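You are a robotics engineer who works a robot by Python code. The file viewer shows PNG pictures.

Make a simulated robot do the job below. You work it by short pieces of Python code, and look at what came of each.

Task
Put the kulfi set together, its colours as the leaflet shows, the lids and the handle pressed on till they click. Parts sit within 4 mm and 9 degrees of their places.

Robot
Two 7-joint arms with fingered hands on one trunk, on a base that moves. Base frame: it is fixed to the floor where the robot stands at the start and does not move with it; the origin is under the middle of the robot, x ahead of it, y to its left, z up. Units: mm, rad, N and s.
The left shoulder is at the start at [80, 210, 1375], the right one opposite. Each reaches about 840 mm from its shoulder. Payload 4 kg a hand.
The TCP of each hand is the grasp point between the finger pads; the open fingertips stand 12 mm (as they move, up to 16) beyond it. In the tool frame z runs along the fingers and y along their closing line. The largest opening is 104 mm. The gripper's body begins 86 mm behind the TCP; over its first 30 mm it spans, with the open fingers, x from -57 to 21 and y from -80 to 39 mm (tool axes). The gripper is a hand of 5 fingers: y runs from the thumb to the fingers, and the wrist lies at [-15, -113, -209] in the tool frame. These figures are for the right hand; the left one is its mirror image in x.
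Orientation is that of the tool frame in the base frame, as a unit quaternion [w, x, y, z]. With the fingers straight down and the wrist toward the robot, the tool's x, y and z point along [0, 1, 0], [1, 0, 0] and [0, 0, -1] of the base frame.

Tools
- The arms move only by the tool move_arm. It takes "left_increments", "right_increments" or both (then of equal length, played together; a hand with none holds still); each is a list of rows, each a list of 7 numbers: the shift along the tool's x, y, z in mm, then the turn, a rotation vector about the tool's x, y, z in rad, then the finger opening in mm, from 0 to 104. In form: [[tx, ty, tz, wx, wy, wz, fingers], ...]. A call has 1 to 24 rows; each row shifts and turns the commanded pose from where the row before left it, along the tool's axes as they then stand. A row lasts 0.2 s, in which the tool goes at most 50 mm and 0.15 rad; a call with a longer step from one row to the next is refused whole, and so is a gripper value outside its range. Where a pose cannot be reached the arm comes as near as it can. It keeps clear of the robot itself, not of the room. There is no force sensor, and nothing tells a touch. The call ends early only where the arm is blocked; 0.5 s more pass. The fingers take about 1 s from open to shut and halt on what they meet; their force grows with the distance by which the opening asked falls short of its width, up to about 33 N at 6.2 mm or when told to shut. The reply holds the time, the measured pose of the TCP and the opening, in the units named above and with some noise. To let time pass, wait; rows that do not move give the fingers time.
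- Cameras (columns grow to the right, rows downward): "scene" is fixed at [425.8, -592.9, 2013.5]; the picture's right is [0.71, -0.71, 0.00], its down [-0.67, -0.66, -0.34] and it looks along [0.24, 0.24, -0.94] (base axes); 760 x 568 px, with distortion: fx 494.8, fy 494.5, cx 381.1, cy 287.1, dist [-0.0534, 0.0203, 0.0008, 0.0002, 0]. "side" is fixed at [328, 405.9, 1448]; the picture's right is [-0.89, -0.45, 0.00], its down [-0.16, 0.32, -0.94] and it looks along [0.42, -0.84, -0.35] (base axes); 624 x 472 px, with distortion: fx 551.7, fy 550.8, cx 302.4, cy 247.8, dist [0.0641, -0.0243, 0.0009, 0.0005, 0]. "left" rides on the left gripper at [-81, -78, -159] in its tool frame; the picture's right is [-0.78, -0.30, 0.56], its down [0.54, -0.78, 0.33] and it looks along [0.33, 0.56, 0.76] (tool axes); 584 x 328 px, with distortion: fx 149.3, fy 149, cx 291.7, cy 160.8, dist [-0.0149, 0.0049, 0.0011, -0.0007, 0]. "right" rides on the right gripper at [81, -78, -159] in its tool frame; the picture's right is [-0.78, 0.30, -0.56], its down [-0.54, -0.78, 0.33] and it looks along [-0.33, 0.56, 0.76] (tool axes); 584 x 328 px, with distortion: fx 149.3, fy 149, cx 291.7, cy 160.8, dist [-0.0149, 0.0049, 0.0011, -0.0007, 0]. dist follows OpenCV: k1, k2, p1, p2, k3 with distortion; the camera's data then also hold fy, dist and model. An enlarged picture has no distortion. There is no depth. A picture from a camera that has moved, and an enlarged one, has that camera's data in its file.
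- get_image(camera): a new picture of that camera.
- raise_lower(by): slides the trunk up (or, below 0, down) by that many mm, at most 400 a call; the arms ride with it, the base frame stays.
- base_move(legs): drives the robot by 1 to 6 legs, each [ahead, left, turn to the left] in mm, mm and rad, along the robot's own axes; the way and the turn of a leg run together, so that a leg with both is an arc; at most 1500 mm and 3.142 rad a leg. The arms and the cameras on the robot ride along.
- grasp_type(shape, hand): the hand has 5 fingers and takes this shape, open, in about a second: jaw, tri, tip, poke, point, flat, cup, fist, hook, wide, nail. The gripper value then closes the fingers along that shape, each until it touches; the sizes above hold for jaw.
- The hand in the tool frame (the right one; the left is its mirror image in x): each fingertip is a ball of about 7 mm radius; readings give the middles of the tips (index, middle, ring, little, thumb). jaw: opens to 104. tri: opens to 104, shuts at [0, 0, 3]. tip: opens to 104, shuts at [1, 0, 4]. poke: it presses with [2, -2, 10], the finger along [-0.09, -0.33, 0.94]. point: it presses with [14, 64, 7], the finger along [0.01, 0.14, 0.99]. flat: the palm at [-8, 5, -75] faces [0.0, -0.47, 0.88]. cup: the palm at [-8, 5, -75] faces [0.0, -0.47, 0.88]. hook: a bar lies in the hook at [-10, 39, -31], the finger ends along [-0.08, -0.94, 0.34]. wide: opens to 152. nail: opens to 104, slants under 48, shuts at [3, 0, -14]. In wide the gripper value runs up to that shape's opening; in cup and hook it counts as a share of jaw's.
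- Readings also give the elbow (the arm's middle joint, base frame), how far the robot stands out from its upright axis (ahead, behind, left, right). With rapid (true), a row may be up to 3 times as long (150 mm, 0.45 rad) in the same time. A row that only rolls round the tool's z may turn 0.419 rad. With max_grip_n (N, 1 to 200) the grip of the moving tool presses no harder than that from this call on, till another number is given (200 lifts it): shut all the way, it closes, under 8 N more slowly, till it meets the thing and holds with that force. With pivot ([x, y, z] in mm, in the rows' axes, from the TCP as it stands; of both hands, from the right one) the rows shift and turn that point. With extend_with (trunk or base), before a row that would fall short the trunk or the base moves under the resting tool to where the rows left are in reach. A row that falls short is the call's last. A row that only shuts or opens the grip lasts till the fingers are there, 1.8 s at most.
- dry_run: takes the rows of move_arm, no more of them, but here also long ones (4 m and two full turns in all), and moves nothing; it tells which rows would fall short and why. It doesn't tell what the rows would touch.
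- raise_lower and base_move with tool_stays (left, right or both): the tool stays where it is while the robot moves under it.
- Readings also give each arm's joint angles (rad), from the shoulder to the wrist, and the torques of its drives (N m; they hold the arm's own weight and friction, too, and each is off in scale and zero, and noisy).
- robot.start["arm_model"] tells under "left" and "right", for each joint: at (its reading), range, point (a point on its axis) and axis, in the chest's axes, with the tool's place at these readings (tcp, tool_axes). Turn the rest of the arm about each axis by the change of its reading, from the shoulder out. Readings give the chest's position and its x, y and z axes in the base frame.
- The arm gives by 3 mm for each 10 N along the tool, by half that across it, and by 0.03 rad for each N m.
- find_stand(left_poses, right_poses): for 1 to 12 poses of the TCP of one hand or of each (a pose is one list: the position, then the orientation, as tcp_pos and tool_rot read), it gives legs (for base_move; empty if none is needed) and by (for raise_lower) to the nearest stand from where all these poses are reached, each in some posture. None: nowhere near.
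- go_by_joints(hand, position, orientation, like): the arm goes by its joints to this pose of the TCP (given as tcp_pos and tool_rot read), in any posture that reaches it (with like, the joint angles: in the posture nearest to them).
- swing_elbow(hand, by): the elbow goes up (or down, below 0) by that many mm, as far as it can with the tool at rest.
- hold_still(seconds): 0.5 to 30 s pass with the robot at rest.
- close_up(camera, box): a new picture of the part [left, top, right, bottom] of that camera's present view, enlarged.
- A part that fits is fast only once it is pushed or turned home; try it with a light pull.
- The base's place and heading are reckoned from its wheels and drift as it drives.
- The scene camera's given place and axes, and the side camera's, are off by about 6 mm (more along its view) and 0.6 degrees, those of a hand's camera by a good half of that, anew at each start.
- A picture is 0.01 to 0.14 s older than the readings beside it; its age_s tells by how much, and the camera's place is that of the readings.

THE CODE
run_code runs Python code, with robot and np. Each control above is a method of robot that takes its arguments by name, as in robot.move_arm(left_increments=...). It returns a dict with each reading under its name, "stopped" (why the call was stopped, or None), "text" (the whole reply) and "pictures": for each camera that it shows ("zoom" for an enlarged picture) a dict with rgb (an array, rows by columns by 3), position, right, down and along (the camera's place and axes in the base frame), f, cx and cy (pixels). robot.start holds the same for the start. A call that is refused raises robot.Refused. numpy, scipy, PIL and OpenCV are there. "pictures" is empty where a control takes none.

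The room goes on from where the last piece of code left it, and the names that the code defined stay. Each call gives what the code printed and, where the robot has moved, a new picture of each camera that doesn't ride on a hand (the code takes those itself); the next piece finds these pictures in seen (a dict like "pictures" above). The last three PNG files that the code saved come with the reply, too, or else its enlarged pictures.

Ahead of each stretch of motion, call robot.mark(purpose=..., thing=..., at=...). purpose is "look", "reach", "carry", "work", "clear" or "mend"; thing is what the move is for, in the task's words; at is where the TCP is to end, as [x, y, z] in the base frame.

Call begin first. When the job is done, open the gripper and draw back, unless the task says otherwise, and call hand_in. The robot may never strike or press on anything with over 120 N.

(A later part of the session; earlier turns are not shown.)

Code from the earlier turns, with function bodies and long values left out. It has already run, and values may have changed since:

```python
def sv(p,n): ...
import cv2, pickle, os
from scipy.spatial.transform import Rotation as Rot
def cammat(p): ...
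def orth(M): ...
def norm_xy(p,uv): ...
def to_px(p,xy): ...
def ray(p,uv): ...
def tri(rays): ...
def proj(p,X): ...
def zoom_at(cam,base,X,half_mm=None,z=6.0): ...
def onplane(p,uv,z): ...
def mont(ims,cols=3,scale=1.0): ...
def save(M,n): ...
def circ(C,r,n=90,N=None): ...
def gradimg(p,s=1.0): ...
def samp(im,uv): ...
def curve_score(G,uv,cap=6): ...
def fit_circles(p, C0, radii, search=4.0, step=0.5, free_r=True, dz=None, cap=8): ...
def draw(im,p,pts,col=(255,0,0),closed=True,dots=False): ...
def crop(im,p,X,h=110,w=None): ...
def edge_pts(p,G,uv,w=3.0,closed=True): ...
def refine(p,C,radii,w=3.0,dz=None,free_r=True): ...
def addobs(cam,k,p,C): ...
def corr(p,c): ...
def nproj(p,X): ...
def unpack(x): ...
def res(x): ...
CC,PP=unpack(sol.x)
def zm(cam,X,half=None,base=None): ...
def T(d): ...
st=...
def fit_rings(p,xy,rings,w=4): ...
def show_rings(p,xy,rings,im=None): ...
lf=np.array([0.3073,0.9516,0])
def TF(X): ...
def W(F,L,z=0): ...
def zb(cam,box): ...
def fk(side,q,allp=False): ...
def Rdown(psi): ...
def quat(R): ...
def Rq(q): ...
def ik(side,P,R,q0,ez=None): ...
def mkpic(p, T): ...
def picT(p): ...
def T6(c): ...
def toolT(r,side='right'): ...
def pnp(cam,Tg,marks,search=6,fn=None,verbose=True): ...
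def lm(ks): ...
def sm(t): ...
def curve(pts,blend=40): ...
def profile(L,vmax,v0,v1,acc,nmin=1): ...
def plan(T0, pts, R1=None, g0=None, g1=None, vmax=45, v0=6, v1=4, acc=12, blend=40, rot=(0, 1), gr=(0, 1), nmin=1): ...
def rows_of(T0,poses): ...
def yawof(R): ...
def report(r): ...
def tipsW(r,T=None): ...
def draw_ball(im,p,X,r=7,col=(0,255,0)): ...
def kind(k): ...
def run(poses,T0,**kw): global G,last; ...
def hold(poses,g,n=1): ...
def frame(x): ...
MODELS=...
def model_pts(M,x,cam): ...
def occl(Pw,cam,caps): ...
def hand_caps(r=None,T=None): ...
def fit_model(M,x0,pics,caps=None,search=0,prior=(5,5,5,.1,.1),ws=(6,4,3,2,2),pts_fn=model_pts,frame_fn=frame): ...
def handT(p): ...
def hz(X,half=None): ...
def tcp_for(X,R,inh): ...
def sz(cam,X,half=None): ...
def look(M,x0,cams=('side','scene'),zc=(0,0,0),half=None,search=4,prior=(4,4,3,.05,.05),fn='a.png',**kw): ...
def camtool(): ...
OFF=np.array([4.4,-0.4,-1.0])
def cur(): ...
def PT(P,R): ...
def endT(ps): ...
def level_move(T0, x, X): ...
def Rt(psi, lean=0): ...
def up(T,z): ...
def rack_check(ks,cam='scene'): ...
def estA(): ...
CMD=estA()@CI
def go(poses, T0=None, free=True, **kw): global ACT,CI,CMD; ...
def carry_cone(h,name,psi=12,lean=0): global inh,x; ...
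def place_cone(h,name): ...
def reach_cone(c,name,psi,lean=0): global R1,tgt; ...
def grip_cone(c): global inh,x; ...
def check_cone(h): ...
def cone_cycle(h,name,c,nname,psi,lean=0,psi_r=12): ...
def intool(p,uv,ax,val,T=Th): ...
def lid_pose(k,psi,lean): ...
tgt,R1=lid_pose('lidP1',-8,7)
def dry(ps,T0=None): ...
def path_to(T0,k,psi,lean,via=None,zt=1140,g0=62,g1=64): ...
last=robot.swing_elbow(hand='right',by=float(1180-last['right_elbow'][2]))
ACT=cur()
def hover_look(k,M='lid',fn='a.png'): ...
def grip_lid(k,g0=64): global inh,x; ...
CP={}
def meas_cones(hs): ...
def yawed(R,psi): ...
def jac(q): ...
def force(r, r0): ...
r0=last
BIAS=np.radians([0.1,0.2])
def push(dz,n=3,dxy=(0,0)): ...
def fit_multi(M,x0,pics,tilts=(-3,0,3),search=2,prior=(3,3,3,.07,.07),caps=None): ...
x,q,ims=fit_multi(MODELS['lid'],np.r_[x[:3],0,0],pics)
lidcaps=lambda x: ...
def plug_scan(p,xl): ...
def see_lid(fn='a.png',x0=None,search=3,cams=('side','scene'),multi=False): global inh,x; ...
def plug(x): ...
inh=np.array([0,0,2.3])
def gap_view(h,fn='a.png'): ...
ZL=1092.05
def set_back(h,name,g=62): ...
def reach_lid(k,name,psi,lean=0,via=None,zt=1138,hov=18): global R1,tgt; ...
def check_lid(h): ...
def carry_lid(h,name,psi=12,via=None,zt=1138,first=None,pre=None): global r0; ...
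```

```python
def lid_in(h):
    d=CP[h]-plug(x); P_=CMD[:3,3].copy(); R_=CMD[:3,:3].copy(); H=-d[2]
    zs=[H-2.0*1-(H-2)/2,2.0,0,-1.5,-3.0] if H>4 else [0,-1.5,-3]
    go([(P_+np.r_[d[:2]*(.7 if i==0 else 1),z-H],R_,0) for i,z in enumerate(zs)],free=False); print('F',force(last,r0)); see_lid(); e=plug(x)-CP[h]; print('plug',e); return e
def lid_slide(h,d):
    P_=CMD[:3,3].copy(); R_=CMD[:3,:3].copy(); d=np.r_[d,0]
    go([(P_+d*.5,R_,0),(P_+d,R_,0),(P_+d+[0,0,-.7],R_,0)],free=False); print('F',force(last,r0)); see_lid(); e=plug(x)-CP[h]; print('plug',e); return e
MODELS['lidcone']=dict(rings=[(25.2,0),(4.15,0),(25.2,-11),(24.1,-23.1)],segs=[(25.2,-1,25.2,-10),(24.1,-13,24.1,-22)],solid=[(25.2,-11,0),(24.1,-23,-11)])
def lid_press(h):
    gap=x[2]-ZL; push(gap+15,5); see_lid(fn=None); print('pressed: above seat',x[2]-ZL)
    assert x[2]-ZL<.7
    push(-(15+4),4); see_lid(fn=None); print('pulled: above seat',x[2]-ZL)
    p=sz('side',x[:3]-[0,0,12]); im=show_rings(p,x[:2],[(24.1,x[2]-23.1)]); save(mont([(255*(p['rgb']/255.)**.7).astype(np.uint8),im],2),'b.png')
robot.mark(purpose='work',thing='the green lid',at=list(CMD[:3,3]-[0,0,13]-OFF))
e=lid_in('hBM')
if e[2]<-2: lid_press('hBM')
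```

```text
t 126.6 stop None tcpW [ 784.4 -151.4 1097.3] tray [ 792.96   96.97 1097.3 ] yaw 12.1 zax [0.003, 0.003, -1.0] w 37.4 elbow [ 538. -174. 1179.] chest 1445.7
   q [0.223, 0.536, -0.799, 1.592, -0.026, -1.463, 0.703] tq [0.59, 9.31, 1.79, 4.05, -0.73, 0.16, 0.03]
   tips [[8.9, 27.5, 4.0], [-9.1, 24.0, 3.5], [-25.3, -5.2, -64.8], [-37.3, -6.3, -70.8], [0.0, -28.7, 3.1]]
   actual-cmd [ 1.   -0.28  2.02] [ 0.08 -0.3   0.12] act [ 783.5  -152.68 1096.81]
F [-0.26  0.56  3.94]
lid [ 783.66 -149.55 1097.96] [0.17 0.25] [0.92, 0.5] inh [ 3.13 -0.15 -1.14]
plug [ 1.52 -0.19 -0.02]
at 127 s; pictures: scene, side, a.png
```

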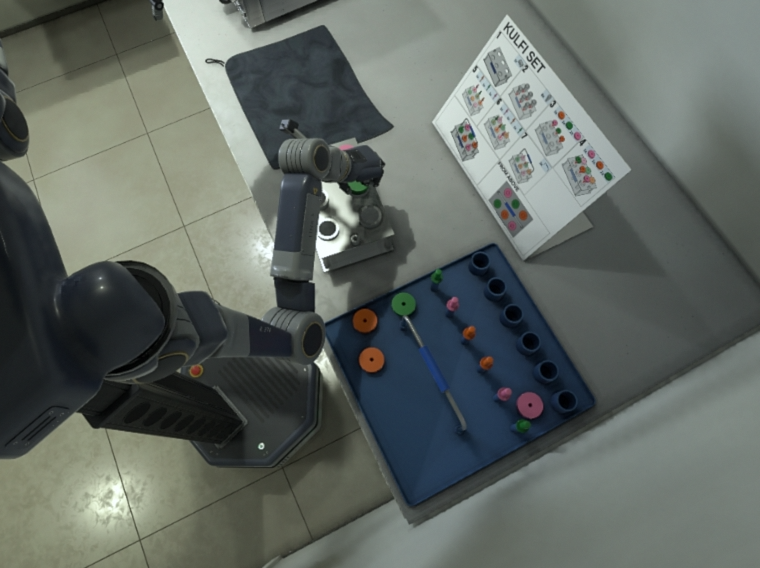

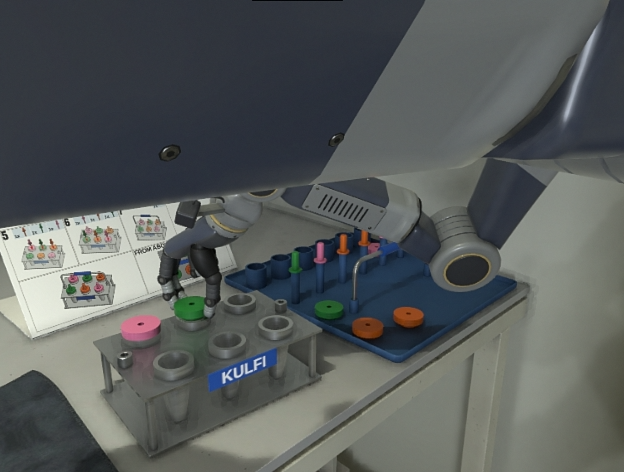

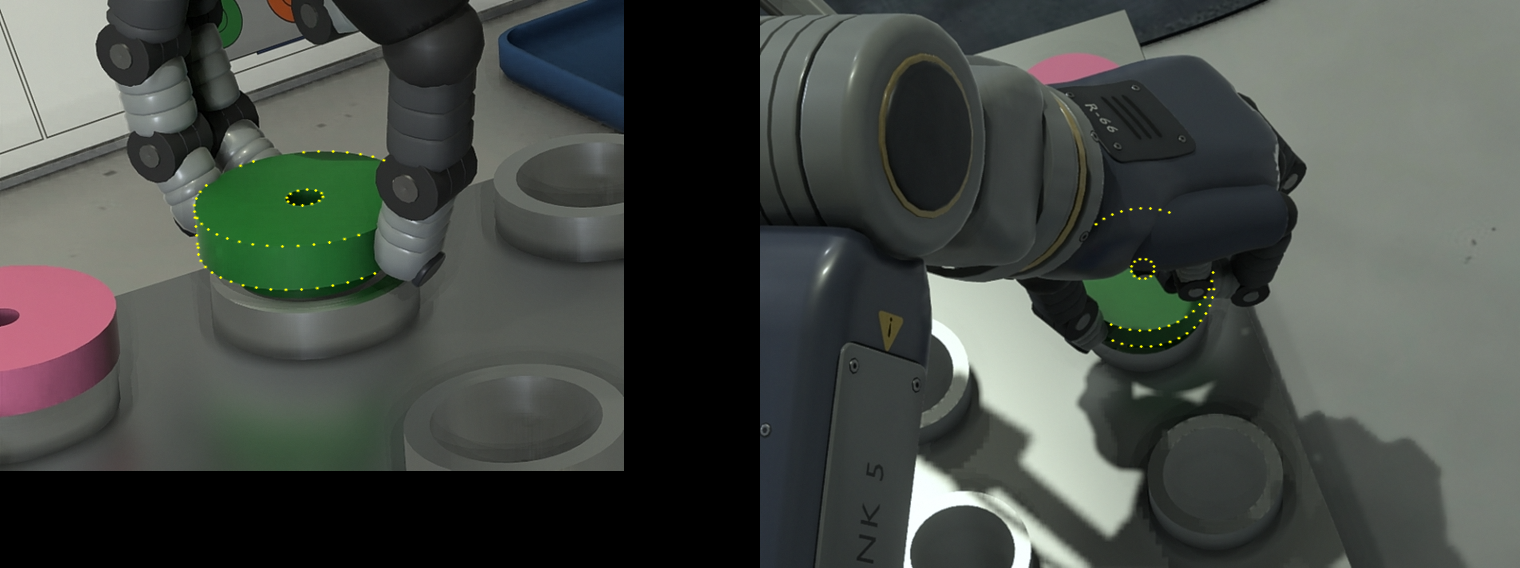

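```python
def lid_settle(h,e):
    for i in range(3):
        if e[2]<-2: return e
        n=np.linalg.norm(e[:2]); e=lid_slide(h,-e[:2]/n*(n+.5))
    return e
e=lid_settle('hBM',e)
if e[2]<-2: lid_press('hBM')
```

```text
t 127.6 stop None tcpW [ 782.  -152.3 1094.5] tray [ 790.95   95.38 1094.5 ] yaw 12.0 zax [-0.001, 0.001, -1.0] w 37.3 elbow [ 536. -177. 1175.] chest 1445.5
   q [0.225, 0.527, -0.803, 1.595, -0.033, -1.463, 0.705] tq [-0.29, 12.19, 2.72, 5.26, -0.66, 0.36, 0.07]
   tips [[8.9, 27.5, 4.0], [-8.5, 25.5, 4.6], [-25.3, -5.2, -64.8], [-37.3, -6.3, -70.8], [0.0, -28.7, 3.1]]
   actual-cmd [ 0.15 -0.49 -0.18] [0.08 0.02 0.06] act [ 780.63 -152.63 1093.91]
F [ 0.47  0.07 -1.55]
lid [ 781.35 -149.6  1094.24] [-1.09  0.76] [0.92, 0.54] inh [ 3.09  0.4  -0.33]
plug [-0.95 -0.62 -3.73]
t 128.8 stop None tcpW [ 782.4 -151.9 1089.1] tray [ 791.21   95.88 1089.1 ] yaw 12.1 zax [0.013, 0.006, -1.0] w 37.5 elbow [ 531. -178. 1175.] chest 1443.7
   q [0.227, 0.513, -0.803, 1.581, -0.045, -1.426, 0.707] tq [0.47, 1.26, 0.48, -0.47, 0.38, -0.7, -0.17]
   tips [[8.9, 27.5, 4.0], [-8.3, 24.6, 2.4], [-25.3, -5.2, -64.8], [-37.3, -6.3, -70.8], [-1.0, -28.7, 3.1]]
   actual-cmd [ 2.3   0.36 13.1 ] [ 0.23 -0.96  0.11] act [ 782.78 -151.79 1090.  ]
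F [-0.99 -0.86 20.09]
lid [ 780.41 -148.56 1092.57] [0.48 0.24] [0.93, 0.37] inh [ 2.99 -2.64 -2.6 ]
pressed: above seat 0.5211014664598679
t 130.2 stop None tcpW [ 780.8 -152.3 1094.8] tray [ 789.81   95.01 1094.8 ] yaw 12.1 zax [0.0, 0.0, -1.0] w 37.0 elbow [ 533. -174. 1175.] chest 1443.7
   q [0.222, 0.525, -0.794, 1.6, -0.033, -1.468, 0.7] tq [0.55, 11.47, 2.23, 5.79, -0.78, 0.43, 0.04]
   tips [[8.9, 27.5, 4.0], [-8.8, 25.2, 4.4], [-25.3, -5.2, -64.8], [-37.3, -6.3, -70.8], [-1.0, -28.7, 3.1]]
   actual-cmd [ 0.75 -1.49  0.33] [0.01 0.02 0.07] act [ 781.23 -153.63 1096.22]
F [ 1.01  0.58 -1.6 ]
lid [ 780.45 -150.01 1096.66] [-1.04  1.39] [0.95, 0.44] inh [ 3.52 -1.15 -0.44]
pulled: above seat 4.613176331128898
at 130 s; pictures: scene, side, a.png, b.png
```

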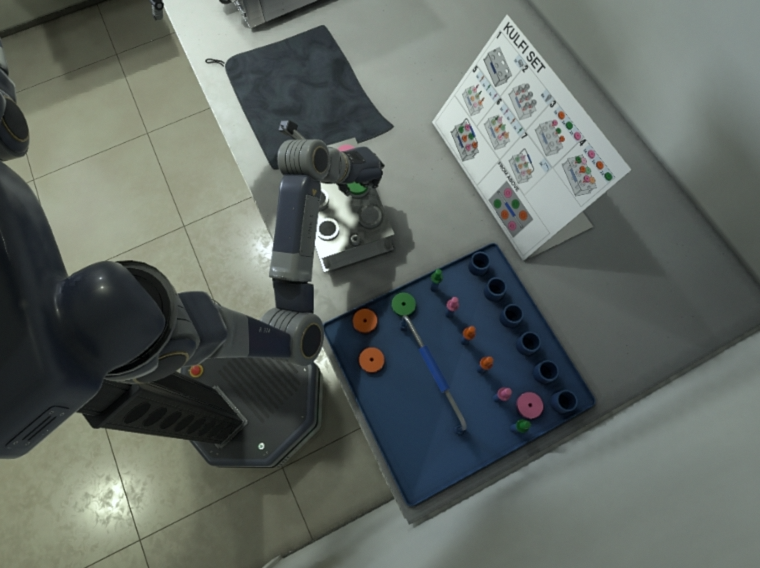

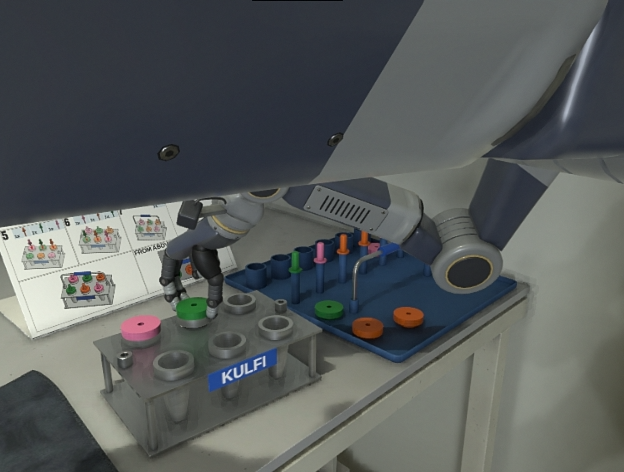

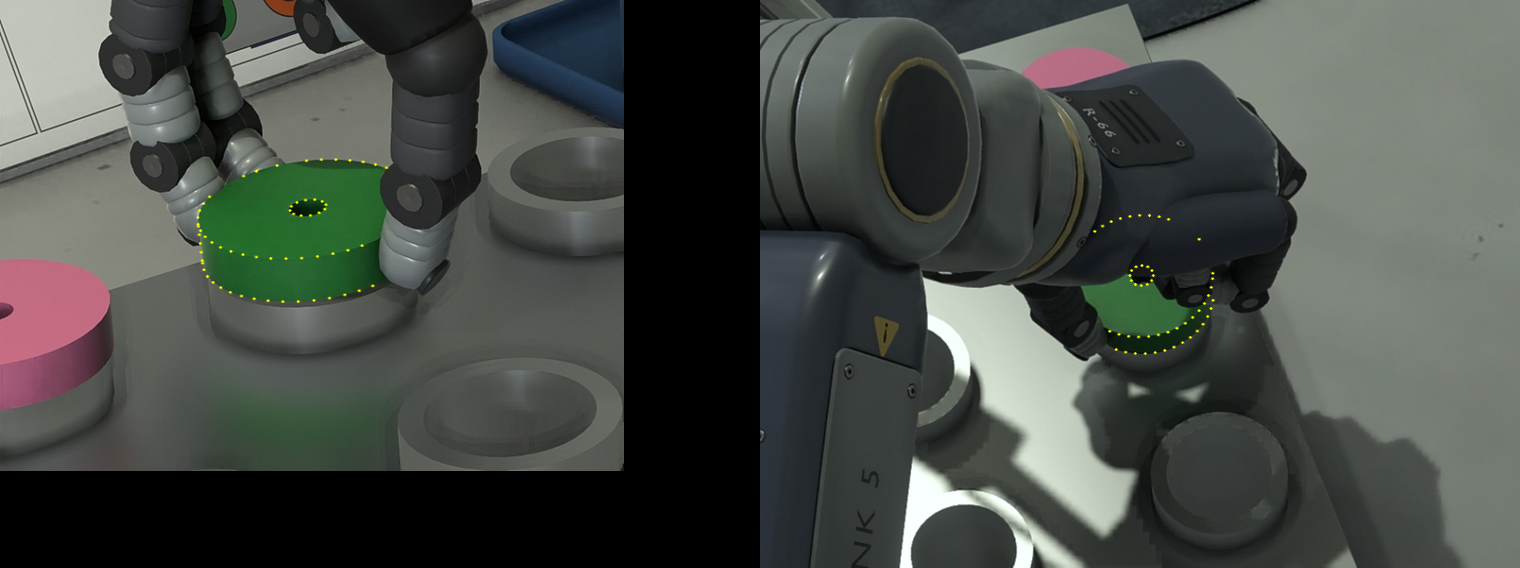

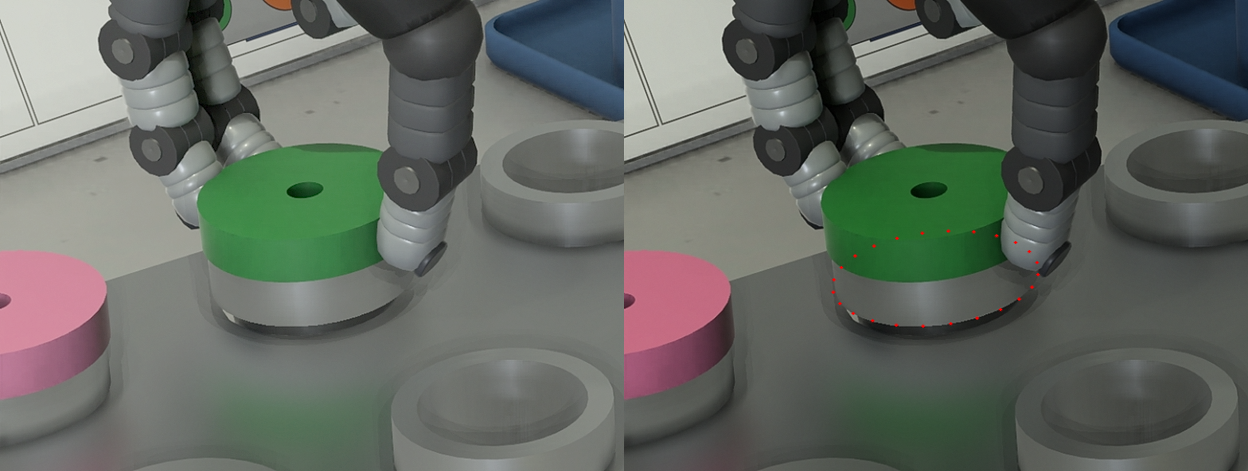

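```python
set_back('hBM','the green lid')
def reach_lid(k,name,psi,lean=0,via=None,zt=1138,hov=16):
    global tgt,R1
    tgt,R1=lid_pose(k,psi,lean); tgt=tgt+[0,0,1.0]; hv=tgt+[0,0,hov]
    ps=plan(CMD,[up(CMD,zt)]+([W(*via,zt)] if via else [])+[np.r_[hv[:2],zt],hv],R1,62,64,blend=[(25,50)]+([150] if via else [])+[(45,22)],rot=(.1,.72))
    assert dry(ps+plan(endT(ps),[tgt],R1,64,60))
    robot.mark(purpose='reach',thing=name,at=list(tgt-OFF))
    go(ps); print('hover err',ACT[:3,3]-tgt)
def grip_lid(k,g0=64):
    global x,inh
    T0=PT(ACT[:3,3]*.3+CMD[:3,3]*.7,CMD[:3,:3])
    ps=plan(T0,[tgt],R1,g0,58,v0=5,v1=3,acc=5)
    go(hold(ps,0,4),T0=T0,max_grip_n=25)
    x,q,pics=look(MODELS['lid'],np.r_[PP[k],0,0],cams=('side','right'),search=2,fn='b.png'); print(x[:3]-PP[k],np.degrees(x[3:]),q); inh=(np.linalg.inv(CMD)@np.r_[x[:3],1])[:3]; print('inh',inh)
reach_lid('lidO2','an orange lid',0,0)
check_lid('hBM'); hover_look('lidO2')
```

```text
t 132.1 stop None tcpW [ 781.9 -152.4 1090. ] tray [ 790.89   95.25 1090.  ] yaw 12.1 zax [0.0, 0.0, -1.0] w 61.9 elbow [ 534. -174. 1175.] chest 1443.7
   q [0.22, 0.52, -0.794, 1.587, -0.038, -1.45, 0.702] tq [0.25, 11.64, 2.03, 5.18, -0.74, 0.39, 0.05]
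   tips [[9.4, 37.3, 3.9], [-9.3, 37.3, 4.5], [-25.6, -6.6, -55.8], [-37.2, -7.6, -64.9], [0.0, -38.8, 3.2]]
   actual-cmd [ 1.97 -0.09  0.91] [ 0.03 -0.06  0.07] act [ 783.15 -152.37 1091.89]
16 every row is in reach
t 135.3 stop None tcpW [ 546.3 -429.4 1026.8] tray [ 651.81 -240.74 1026.8 ] yaw -0.1 zax [-0.004, -0.001, -1.0] w 63.6 elbow [ 303.  -83. 1168.] chest 1444.4
   q [1.129, -0.386, -0.208, 2.096, 0.311, -1.201, -0.677] tq [-0.31, 0.75, 0.78, 5.64, 0.32, 0.47, 0.04]
   tips [[8.6, 38.7, 3.1], [-8.7, 38.7, 4.0], [-24.7, -6.9, -55.2], [-36.5, -8.0, -60.3], [0.1, -40.7, 3.1]]
   actual-cmd [-1.39  1.96 -0.11] [-0.05  0.13  0.06] act [ 547.21 -427.76 1026.58]
hover err [-1.39  1.96 15.89]
lid on hBM [ 781.54 -150.22 1091.88] [0.2  0.43] [0.8, 0.75] off the hole [-0.53  0.  ]
hand cam sees [ 0.42  0.41 -1.24] [0.97]
at 135 s; pictures: scene, side, a.png
```

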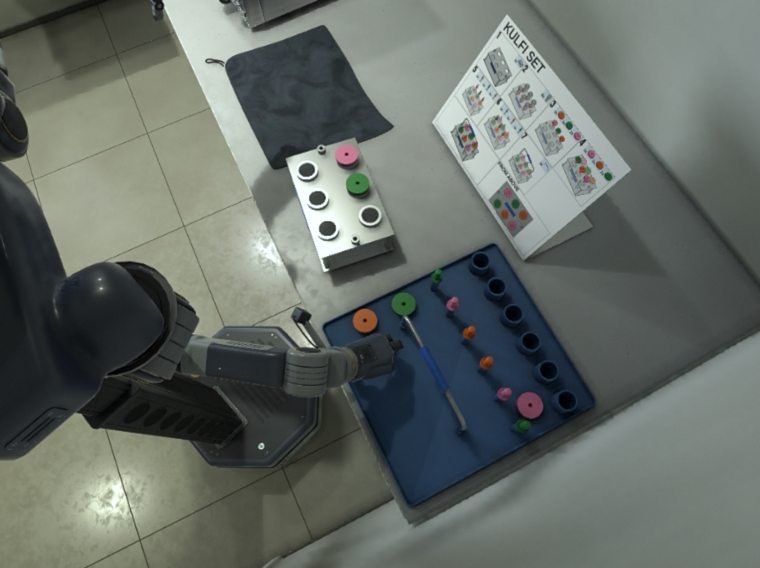

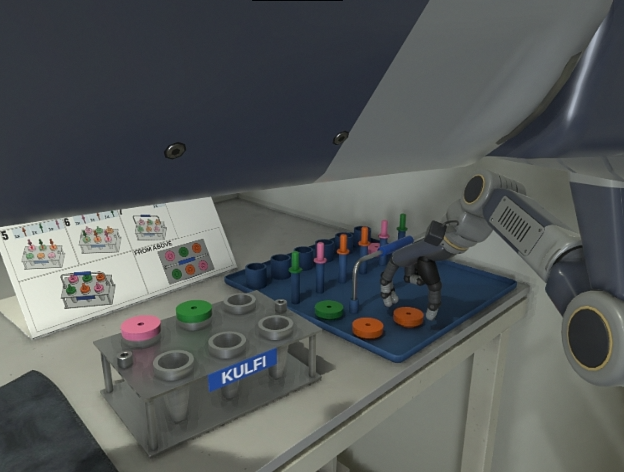

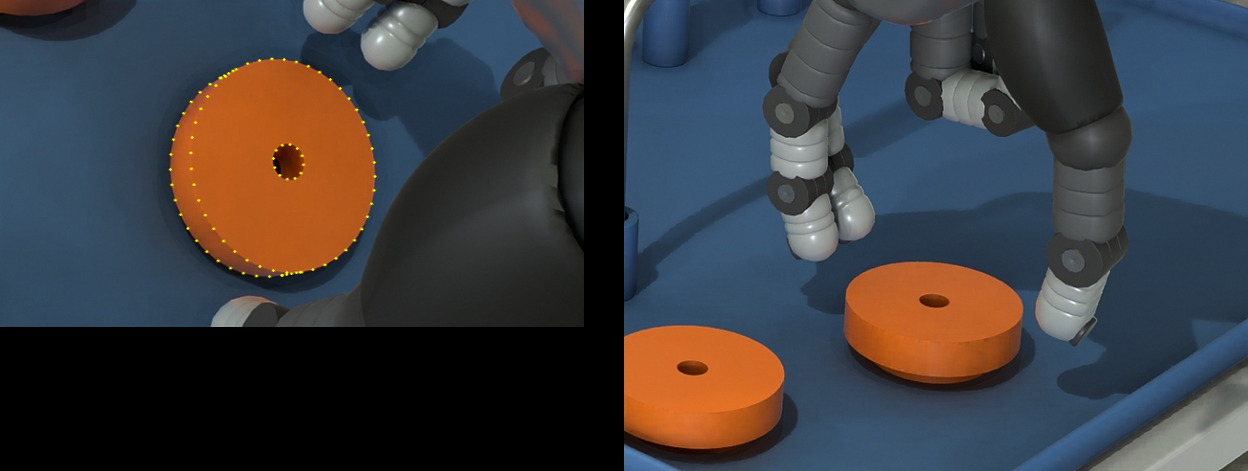

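```python
def carry_lid(h,name,psi=12,via=None,zt=1138,first=None,pre=None):
    global r0
    R1=yawed(CMD[:3,:3],psi)
    if pre is not None: R1=R1@Rot.from_rotvec(np.radians(pre)).as_matrix()
    t=tcp_for(CP[h]+[0,0,22],R1,inh)
    pts=[up(CMD,zt) if first is None else first]+([W(*via,zt)] if via else [])+[np.r_[t[:2],zt],t]
    ps=plan(CMD,pts,R1,0,0,blend=[(30,50)]+([150] if via else [])+[(60,18)],rot=(.2,.8),v1=2)
    assert dry(ps)
    robot.mark(purpose='carry',thing=name,at=list(t-[0,0,11]-OFF))
    go(ps); r0=last; see_lid(); print('plug',plug(x)-CP[h])
def lid_in(h):
    d=CP[h]-plug(x); P_=CMD[:3,3].copy(); R_=CMD[:3,:3].copy(); H=-d[2]
    zs=[(H+1.5)/2,1.2,-.8,-3.0] if H>2.5 else [H,-.8,-3]
    go([(P_+np.r_[d[:2]*(.8 if i==0 else 1),z-H],R_,0) for i,z in enumerate(zs)],free=False); print('F',force(last,r0)); see_lid(); e=plug(x)-CP[h]; print('plug',e); return e
def lid_job(k,h,name,**kw):
    grip_lid(k); meas_cones([h]); carry_lid(h,name,**kw)
    assert np.linalg.norm((plug(x)-CP[h])[:2])<6 and np.linalg.norm(x[3:])<.1
    robot.mark(purpose='work',thing=name,at=list(CMD[:3,3]-[0,0,11]-OFF))
    e=lid_settle(h,lid_in(h))
    if e[2]<-2: lid_press(h)
lid_job('lidO2','hBR','the orange lid',psi=10)
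```

```text
t 137.9 stop None tcpW [ 548.4 -430.3 1010.2] tray [ 654.09 -240.95 1010.2 ] yaw -0.1 zax [-0.002, -0.001, -1.0] w 37.8 elbow [ 300.  -79. 1173.] chest 1444.4
   q [1.124, -0.389, -0.199, 2.046, 0.323, -1.148, -0.7] tq [0.08, 0.89, 0.28, 6.07, 0.33, 0.42, 0.05]
   tips [[9.3, 27.8, 4.0], [-9.5, 26.1, 2.9], [-23.7, -6.7, -61.9], [-35.8, -7.6, -68.1], [-0.4, -29.0, 3.4]]
   actual-cmd [-1.04 -0.42  1.33] [-0.18  0.07 -0.17] act [ 547.88 -430.61 1012.07]
[-0.28 -0.35 -0.1 ] [-0.59  0.33] [0.97, 0.89]
inh [ 0.05 -0.12  2.42]
hBR [ 750.82 -219.8  1080.78] [0.08 0.21] [0.85, 0.82] [ 0.73 -0.71]
13 every row is in reach
t 140.8 stop None tcpW [ 751.6 -218.4 1103.7] tray [ 782.34   23.14 1103.7 ] yaw 9.7 zax [0.001, -0.002, -1.0] w 37.6 elbow [ 493. -200. 1156.] chest 1443.8
   q [0.436, 0.38, -0.798, 1.794, -0.052, -1.496, 0.534] tq [-0.41, 8.82, 1.78, 5.22, -0.63, 0.55, 0.11]
   tips [[9.3, 27.8, 4.0], [-9.5, 26.1, 2.9], [-24.5, -3.9, -66.0], [-37.2, -4.6, -70.5], [-0.4, -29.0, 3.4]]
   actual-cmd [-1.1   0.81  0.37] [-0.11 -0.16 -0.17] act [ 749.82 -219.06 1105.56]
lid [ 750.58 -218.13 1102.75] [-0.43  0.14] [0.88, 0.42] inh [1.03 0.61 2.81]
plug [-0.22  1.51  4.78]
t 141.9 stop None tcpW [ 753.5 -222.2 1098.8] tray [ 785.31   20.11 1098.8 ] yaw 9.9 zax [0.008, -0.003, -1.0] w 37.2 elbow [ 488. -200. 1158.] chest 1443.9
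   q [0.447, 0.367, -0.796, 1.784, -0.058, -1.468, 0.525] tq [-0.35, 7.15, 1.58, 4.02, -0.29, 0.25, 0.07]
   tips [[9.1, 26.8, 3.4], [-7.6, 27.1, 4.5], [-24.5, -3.9, -66.0], [-37.2, -4.6, -70.5], [-0.4, -29.0, 3.4]]
   actual-cmd [1.57 0.48 0.75] [-0.22 -0.56 -0.19] act [ 752.42 -220.7  1098.28]
F [-0.   -0.33  3.85]
lid [ 752.23 -220.11 1097.79] [-0.27 -0.43] [0.93, 0.39] inh [ 0.55 -0.28  0.48]
plug [ 1.6  -0.42 -0.19]
t 142.7 stop None tcpW [ 752.  -223.2 1098.6] tray [ 784.19   18.69 1098.6 ] yaw 9.9 zax [0.008, -0.003, -1.0] w 37.2 elbow [ 486. -199. 1156.] chest 1443.9
   q [0.449, 0.358, -0.796, 1.791, -0.063, -1.466, 0.522] tq [0.54, 6.17, 1.34, 4.17, -0.35, 0.01, -0.07]
   tips [[9.1, 26.8, 3.4], [-8.7, 27.8, 3.2], [-24.5, -3.9, -66.0], [-37.2, -4.6, -70.5], [-0.4, -29.0, 3.4]]
   actual-cmd [ 2.48 -0.97  1.6 ] [-0.16 -0.67 -0.06] act [ 751.24 -221.6  1098.43]
F [1.74 0.59 4.04]
lid [ 750.86 -220.03 1097.7 ] [-0.42 -0.59] [0.9, 0.4] inh [ 1.5  -0.6   0.71]
plug [ 0.28 -0.39 -0.28]
t 143.4 stop None tcpW [ 751.6 -222.7 1098.5] tray [ 783.66   19.05 1098.5 ] yaw 9.8 zax [0.007, -0.002, -1.0] w 37.2 elbow [ 486. -199. 1156.] chest 1443.9
   q [0.445, 0.358, -0.798, 1.791, -0.066, -1.468, 0.525] tq [-0.08, 6.01, 1.04, 4.25, -0.12, 0.13, 0.09]
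   tips [[9.1, 26.8, 3.4], [-8.7, 27.8, 3.2], [-24.5, -3.9, -66.0], [-37.2, -4.6, -70.5], [0.2, -27.4, 2.6]]
   actual-cmd [ 3.07 -1.5   2.26] [-0.22 -0.65 -0.12] act [ 751.26 -221.33 1098.39]
F [ 1.52 -0.66  4.17]
lid [ 750.63 -219.53 1097.49] [-1.3  -0.66] [0.91, 0.37] inh [ 1.7  -0.88  0.88]
plug [ 0.07 -0.15 -0.48]
t 144.3 stop None tcpW [ 751.1 -221.  1098.4] tray [ 782.66   20.51 1098.4 ] yaw 9.8 zax [0.007, -0.002, -1.0] w 36.9 elbow [ 485. -198. 1156.] chest 1443.9
   q [0.445, 0.356, -0.798, 1.792, -0.068, -1.466, 0.527] tq [-0.47, 6.64, 1.19, 4.09, -0.03, 0.02, 0.05]
   tips [[9.2, 27.6, 3.6], [-8.7, 27.8, 3.2], [-24.5, -3.9, -66.0], [-37.2, -4.6, -70.5], [0.2, -27.4, 2.6]]
   actual-cmd [ 3.23 -1.9   2.83] [-0.22 -0.71 -0.12] act [ 751.13 -221.13 1098.26]
F [ 1.58 -0.77  3.75]
lid [ 750.46 -219.22 1097.43] [-1.41 -0.79] [0.86, 0.38] inh [ 1.81 -0.94  0.81]
plug [-0.06  0.13 -0.54]
at 144 s; pictures: scene, side, b.png, a.png
```

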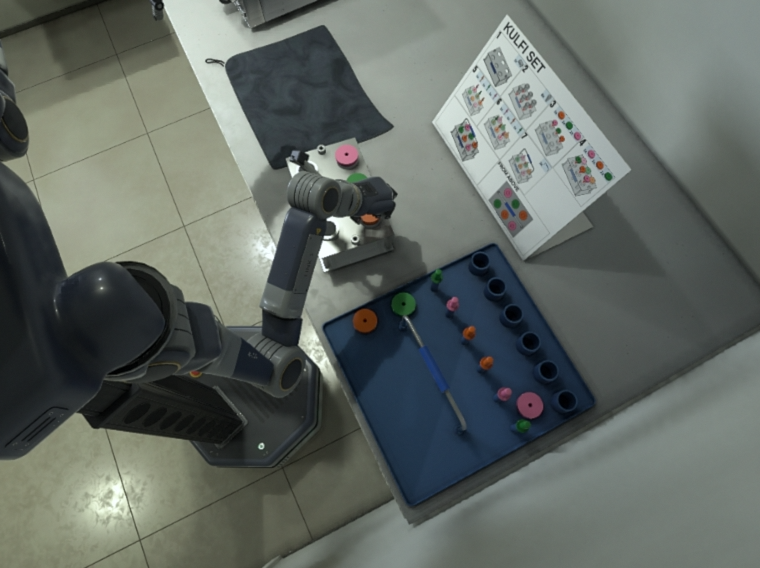

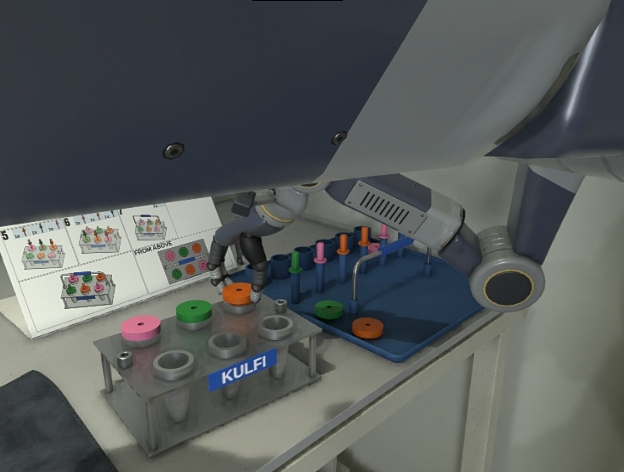

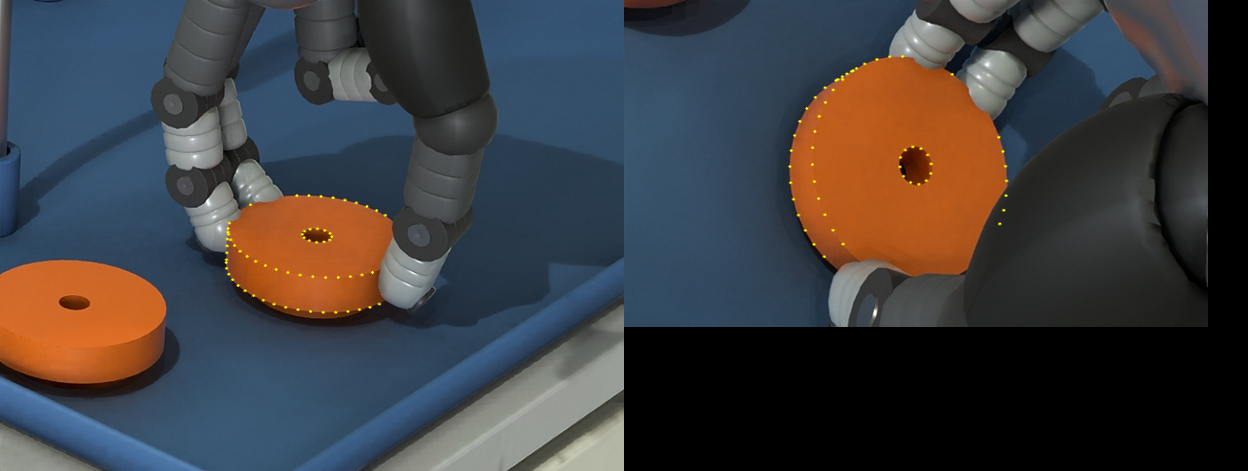

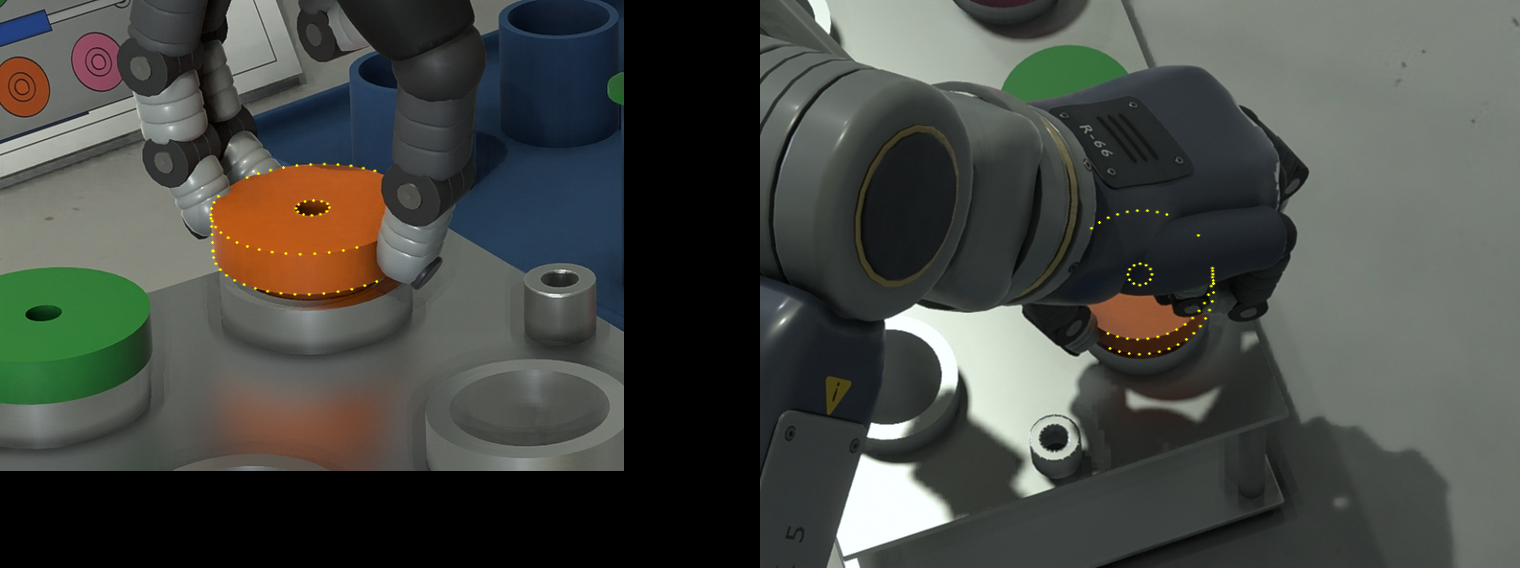

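```python
MODELS['cone1']=dict(rings=[(24.1,0),(18.5,0)],segs=[(24.1,-1,24.1,-11)],solid=[(24.1,-12,0)])
def cone_under(h,fn='b.png'):
    pics=[sz('side',CP[h]),sz('scene',CP[h])]
    xc,q,ims=fit_model(MODELS['cone1'],np.r_[CP[h],BIAS],pics,hand_caps()+lidcaps(x),prior=(2,2,.002,.0001,.0001),ws=(7,5,3,2,2)); print('cone',xc[:3],xc[:3]-CP[h],q)
    if fn: save(mont([cv2.resize(crop((255*(i/255.)**.7).astype(np.uint8),p,CP[h],90,125),None,fx=3,fy=3,interpolation=cv2.INTER_CUBIC) for i,p in zip(ims,pics)],2),fn)
    return xc[:3]
c_=cone_under('hBR'); print('plug-cone',plug(x)-c_)
```

```text
cone [ 750.37 -219.31 1080.78] [-0.44  0.49  0.  ] [0.81, 0.69]
plug-cone [ 0.38 -0.36 -0.54]
at 144 s; pictures: b.png
```

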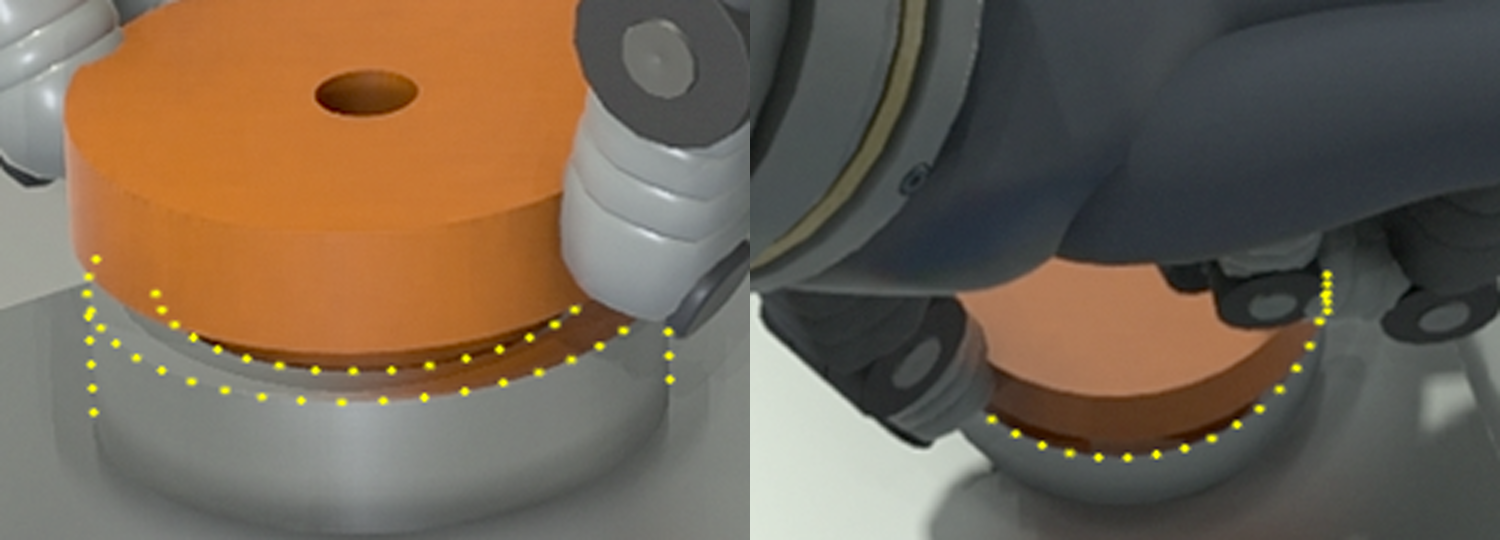

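```python
CP['hBR']=c_
def lid_slide(h,d,lift=2.0):
    P_=CMD[:3,3].copy(); R_=CMD[:3,:3].copy(); d=np.r_[d,0]
    go([(P_+d*.4+[0,0,lift],R_,0),(P_+d+[0,0,lift],R_,0),(P_+d,R_,0)],free=False); print('F',force(last,r0)); see_lid()
    if (plug(x)-CP[h])[2]>-2: CP[h]=cone_under(h)
    e=plug(x)-CP[h]; print('plug',e); return e
e=lid_slide('hBR',[-.6,.6],2.5)
if e[2]<-2: lid_press('hBR')
```

```text
t 145.2 stop None tcpW [ 749.5 -219.8 1095.9] tray [ 780.77   21.16 1095.9 ] yaw 9.9 zax [0.005, -0.003, -1.0] w 36.9 elbow [ 485. -199. 1155.] chest 1443.8
   q [0.445, 0.353, -0.798, 1.789, -0.066, -1.468, 0.525] tq [0.16, 8.46, 1.9, 5.1, -0.64, 0.54, 0.09]
   tips [[9.2, 27.6, 3.6], [-7.8, 25.6, 3.6], [-24.5, -3.9, -66.0], [-37.2, -4.6, -70.5], [1.5, -28.7, 2.8]]
   actual-cmd [ 1.54 -0.7  -0.25] [-0.07 -0.24 -0.13] act [ 748.85 -219.33 1095.17]
F [-0.08  0.51  0.64]
lid [ 749.18 -217.58 1094.5 ] [-0.03  0.01] [0.95, 0.36] inh [1.79 0.09 0.67]
plug [-1.13  1.69 -3.48]
t 146.6 stop None tcpW [ 749.3 -220.  1090.7] tray [ 780.64   20.91 1090.7 ] yaw 9.9 zax [0.016, 0.0, -1.0] w 37.6 elbow [ 478. -196. 1155.] chest 1443.5
   q [0.449, 0.339, -0.794, 1.77, -0.075, -1.428, 0.522] tq [0.24, -0.7, 0.21, -0.41, 0.38, -0.98, -0.22]
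   tips [[9.4, 26.9, 3.8], [-9.5, 26.0, 3.5], [-24.5, -3.9, -66.0], [-37.2, -4.6, -70.5], [-0.3, -28.4, 3.2]]
   actual-cmd [ 3.81 -1.65 12.89] [ 0.   -1.1  -0.18] act [ 751.11 -220.28 1090.86]
F [ 1.25 -0.8  18.99]
lid [ 749.34 -217.78 1092.11] [0.28 0.27] [0.94, 0.4] inh [ 2.23 -2.08 -1.28]
pressed: above seat 0.05691292228925704
t 147.9 stop None tcpW [ 748.9 -219.8 1095.1] tray [ 780.2    20.98 1095.1 ] yaw 9.9 zax [0.0, 0.0, -1.0] w 36.8 elbow [ 480. -197. 1155.] chest 1443.1
   q [0.438, 0.353, -0.789, 1.791, -0.066, -1.471, 0.522] tq [0.18, 8.22, 1.51, 5.91, -0.45, 0.41, -0.01]
   tips [[9.0, 27.7, 3.9], [-9.5, 26.0, 3.5], [-24.5, -3.9, -66.0], [-37.2, -4.6, -70.5], [0.2, -28.7, 3.2]]
   actual-cmd [ 2.42 -1.36 -1.05] [-0.1  -0.08 -0.12] act [ 749.72 -219.99 1095.92]
F [ 2.27  0.18 -1.33]
lid [ 749.31 -218.   1094.98] [-1.39  1.66] [0.92, 0.4] inh [ 1.92 -0.68  0.93]
pulled: above seat 2.934473678694985
at 148 s; pictures: scene, side, a.png, b.png
```

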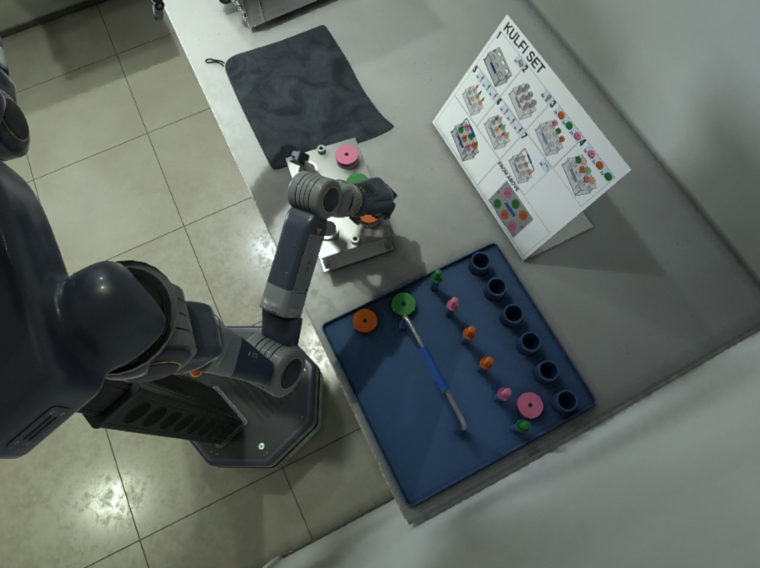

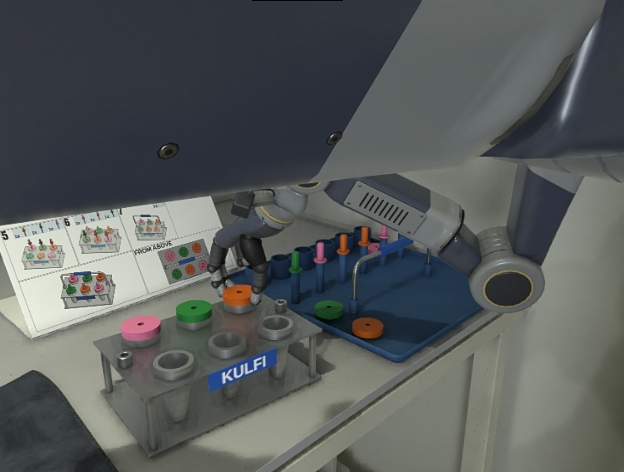

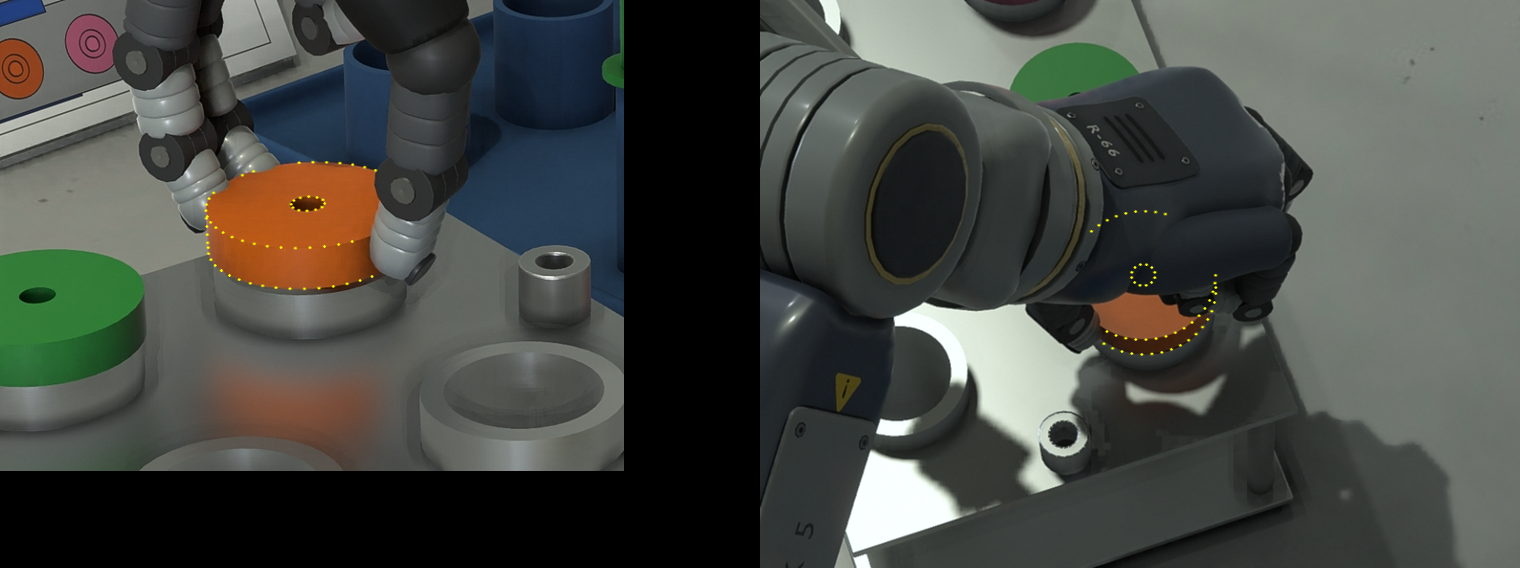

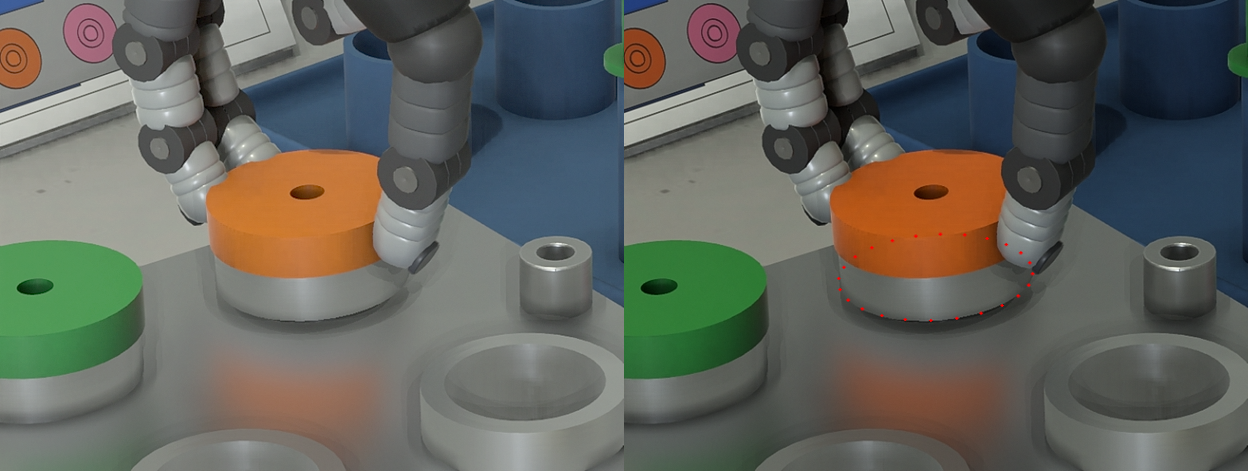

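```python
def hand_balls(op=62):
    t=op/2+7.5; k=(62-op)
    ch_=[[((9,t,6.5),7.5),((10,42-k*.3,-8),8.5),((11,44-k*.22,-32),9.5),((13,22,-72),11)],
        [((-9,t,6.5),7.5),((-9,46-k*.3,-9),8.5),((-9,54-k*.15,-31),9.5),((-9,24,-76),11)],
        [((-31,22,-76),11),((-29,14,-38),9.5),((-27,-9,-40),9),((-25,-7,-56),8)],
        [((-47,16,-82),11),((-44,10,-45),9.5),((-40,-12,-48),9),((-36,-8,-62),8)],
        [((0,-t,5.5),8.5),((0,-46+k*.3,-16),10.5),((0,-47+k*.22,-46),12.5),((0,-35,-66),15),((0,-22,-85),15)]]
    for y,z,r in ((14,-85,15),(-8,-96,15),(-28,-103,15),(-45,-106,17),(-62,-120,18)): ch_.append([((-58+r,y,z),r),((24-r,y,z),r)])
    ch_.append([((81,-78,-159),28),((81,-78,-160),28)]); ch_.append([((-15,-75,-150),42),((-15,-113,-209),55)])
    B=[]
    for c in ch_:
        for (a,ra),(b,rb) in zip(c[:-1],c[1:]):
            a,b=np.array(a,float),np.array(b,float)
            for s in np.linspace(0,1,int(np.linalg.norm(b-a)/4)+2): B.append(np.r_[a+(b-a)*s,ra+(rb-ra)*s])
    return np.array(B)
def d_cyl(P,c,r,z0,z1):
    dr=np.hypot(P[:,0]-c[0],P[:,1]-c[1])-r; dz=np.maximum(z0-P[:,2],P[:,2]-z1); return np.where((dr>0)&(dz>0),np.hypot(dr,dz),np.maximum(dr,dz))
def d_cap(P,a,b,r):
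    s=np.clip((P-a)@(b-a)/((b-a)@(b-a)),0,1); return np.linalg.norm(P-a-np.outer(s,b-a),axis=1)-r
def clear(P,R,B,skip=()):
    X=B[:,:3]@R.T+P; r=B[:,3]; D={}
    for k in st:
        if k in skip: continue
        D[k]=np.min([d_cyl(X,PP[k],7,990,1056),d_cyl(X,PP[k],12,1056,1059),d_cyl(X,PP[k],6,1059,1091)],0)
    for i in range(1,7): D['c%d'%i]=d_cyl(X,PP['c%d'%i],20.5,990,1027)
    a,b=W(745,-206.8,1087),W(745,-442.8,1087)
    D['handle']=np.min([d_cap(X,a,b,4.5),d_cap(X,W(745,-280,1087),W(745,-370,1087),10),d_cap(X,a,a-[0,0,95],4.5),d_cap(X,b,b-[0,0,95],4.5),d_cyl(X,a,8,990,1016),d_cyl(X,b,8,990,1016)],0)
    D['wall']=X@lf+559; D['rimR']=d_cap(X,W(600,-523,997),W(1010,-523,997),3); D['rimL']=d_cap(X,W(600,-128,997),W(1010,-128,997),3)
    m={k:float(np.min(v-r)) for k,v in D.items()}; k=min(m,key=m.get); return round(m[k],1),k
B=hand_balls(60); sh=np.array(last['chest position'])+OFF+[77,-208,0]
for k,psis,leans in (('lidG1',(0,10,20,30),(0,6,10,14)),('lidP2',(-100,-90,-80,-70,-60,-10,0,6,13),(0,5,10,14))):
    for psi in psis:
        o=[]
        for lean in leans:
            t,R=lid_pose(k,psi,lean); t=t+[0,0,1]
            c1=min(clear(t+[0,0,h],R,B) for h in range(0,110,10)); c2=min(clear(t-R[:,2]*h,R,B) for h in range(0,110,10))
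            o.append((lean,c1,c2[0],round(np.linalg.norm(t+R@[-15,-113,-209]-sh))))
        print(k,psi,o)
```

```text
lidG1 0 [(0, (-2.8, 'handle'), -2.8, 343), (6, (0.0, 'handle'), 0.0, 343), (10, (3.0, 'handle'), 3.0, 344), (14, (3.5, 'sG1'), 2.9, 347)]
lidG1 10 [(0, (2.6, 'sG1'), 2.6, 347), (6, (2.9, 'sG1'), 3.1, 343), (10, (3.4, 'sG1'), 3.8, 341), (14, (4.1, 'sG1'), 5.0, 342)]
lidG1 20 [(0, (3.2, 'sG1'), 3.2, 355), (6, (5.6, 'rimL'), 5.6, 347), (10, (5.4, 'rimL'), 5.4, 343), (14, (5.3, 'rimL'), 5.3, 340)]
lidG1 30 [(0, (1.5, 'rimL'), 1.5, 366), (6, (1.0, 'rimL'), 1.0, 354), (10, (0.7, 'rimL'), 0.7, 347), (14, (0.5, 'rimL'), 0.5, 342)]
lidP2 -100 [(0, (-1.2, 'sG2'), -1.2, 581), (5, (1.5, 'sG2'), 1.5, 598), (10, (3.9, 'sG2'), 3.9, 616), (14, (6.4, 'sG2'), 6.4, 630)]
lidP2 -90 [(0, (-7.5, 'sG2'), -7.5, 564), (5, (-3.8, 'sG2'), -3.8, 580), (10, (0.1, 'sG2'), 0.1, 597), (14, (3.8, 'sG2'), 3.8, 611)]
lidP2 -80 [(0, (-11.0, 'sG2'), -11.0, 549), (5, (-7.0, 'sG2'), -7.0, 563), (10, (-1.5, 'sG2'), -1.5, 579), (14, (3.1, 'sG2'), 3.1, 592)]
lidP2 -70 [(0, (-9.6, 'sG2'), -9.6, 536), (5, (-6.0, 'sG2'), -6.0, 548), (10, (-0.4, 'sG2'), -0.4, 562), (14, (2.9, 'c6'), 2.9, 573)]
lidP2 -60 [(0, (-8.4, 'sG2'), -8.4, 526), (5, (-3.5, 'sG2'), -3.5, 536), (10, (-1.4, 'c6'), -1.4, 547), (14, (-3.4, 'c6'), -3.4, 556)]
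lidP2 -10 [(0, (-10.1, 'c6'), -10.1, 532), (5, (-9.6, 'c6'), -9.6, 524), (10, (-9.0, 'c6'), -9.0, 518), (14, (-8.3, 'c6'), -8.3, 514)]
lidP2 0 [(0, (-8.5, 'c6'), -8.5, 543), (5, (-6.8, 'c6'), -6.8, 533), (10, (-5.0, 'c6'), -5.0, 523), (14, (-3.5, 'c6'), -3.5, 516)]
lidP2 6 [(0, (-4.9, 'c6'), -4.9, 552), (5, (-2.9, 'c6'), -2.9, 539), (10, (-0.9, 'c6'), -0.9, 528), (14, (-0.1, 'c5'), -0.1, 520)]
lidP2 13 [(0, (-10.1, 'sG2'), -10.1, 563), (5, (-5.9, 'sG2'), -5.9, 549), (10, (-4.0, 'sG2'), -1.5, 536), (14, (-2.6, 'sG2'), -0.7, 526)]
at 148 s; pictures: none, as the robot has not moved
```

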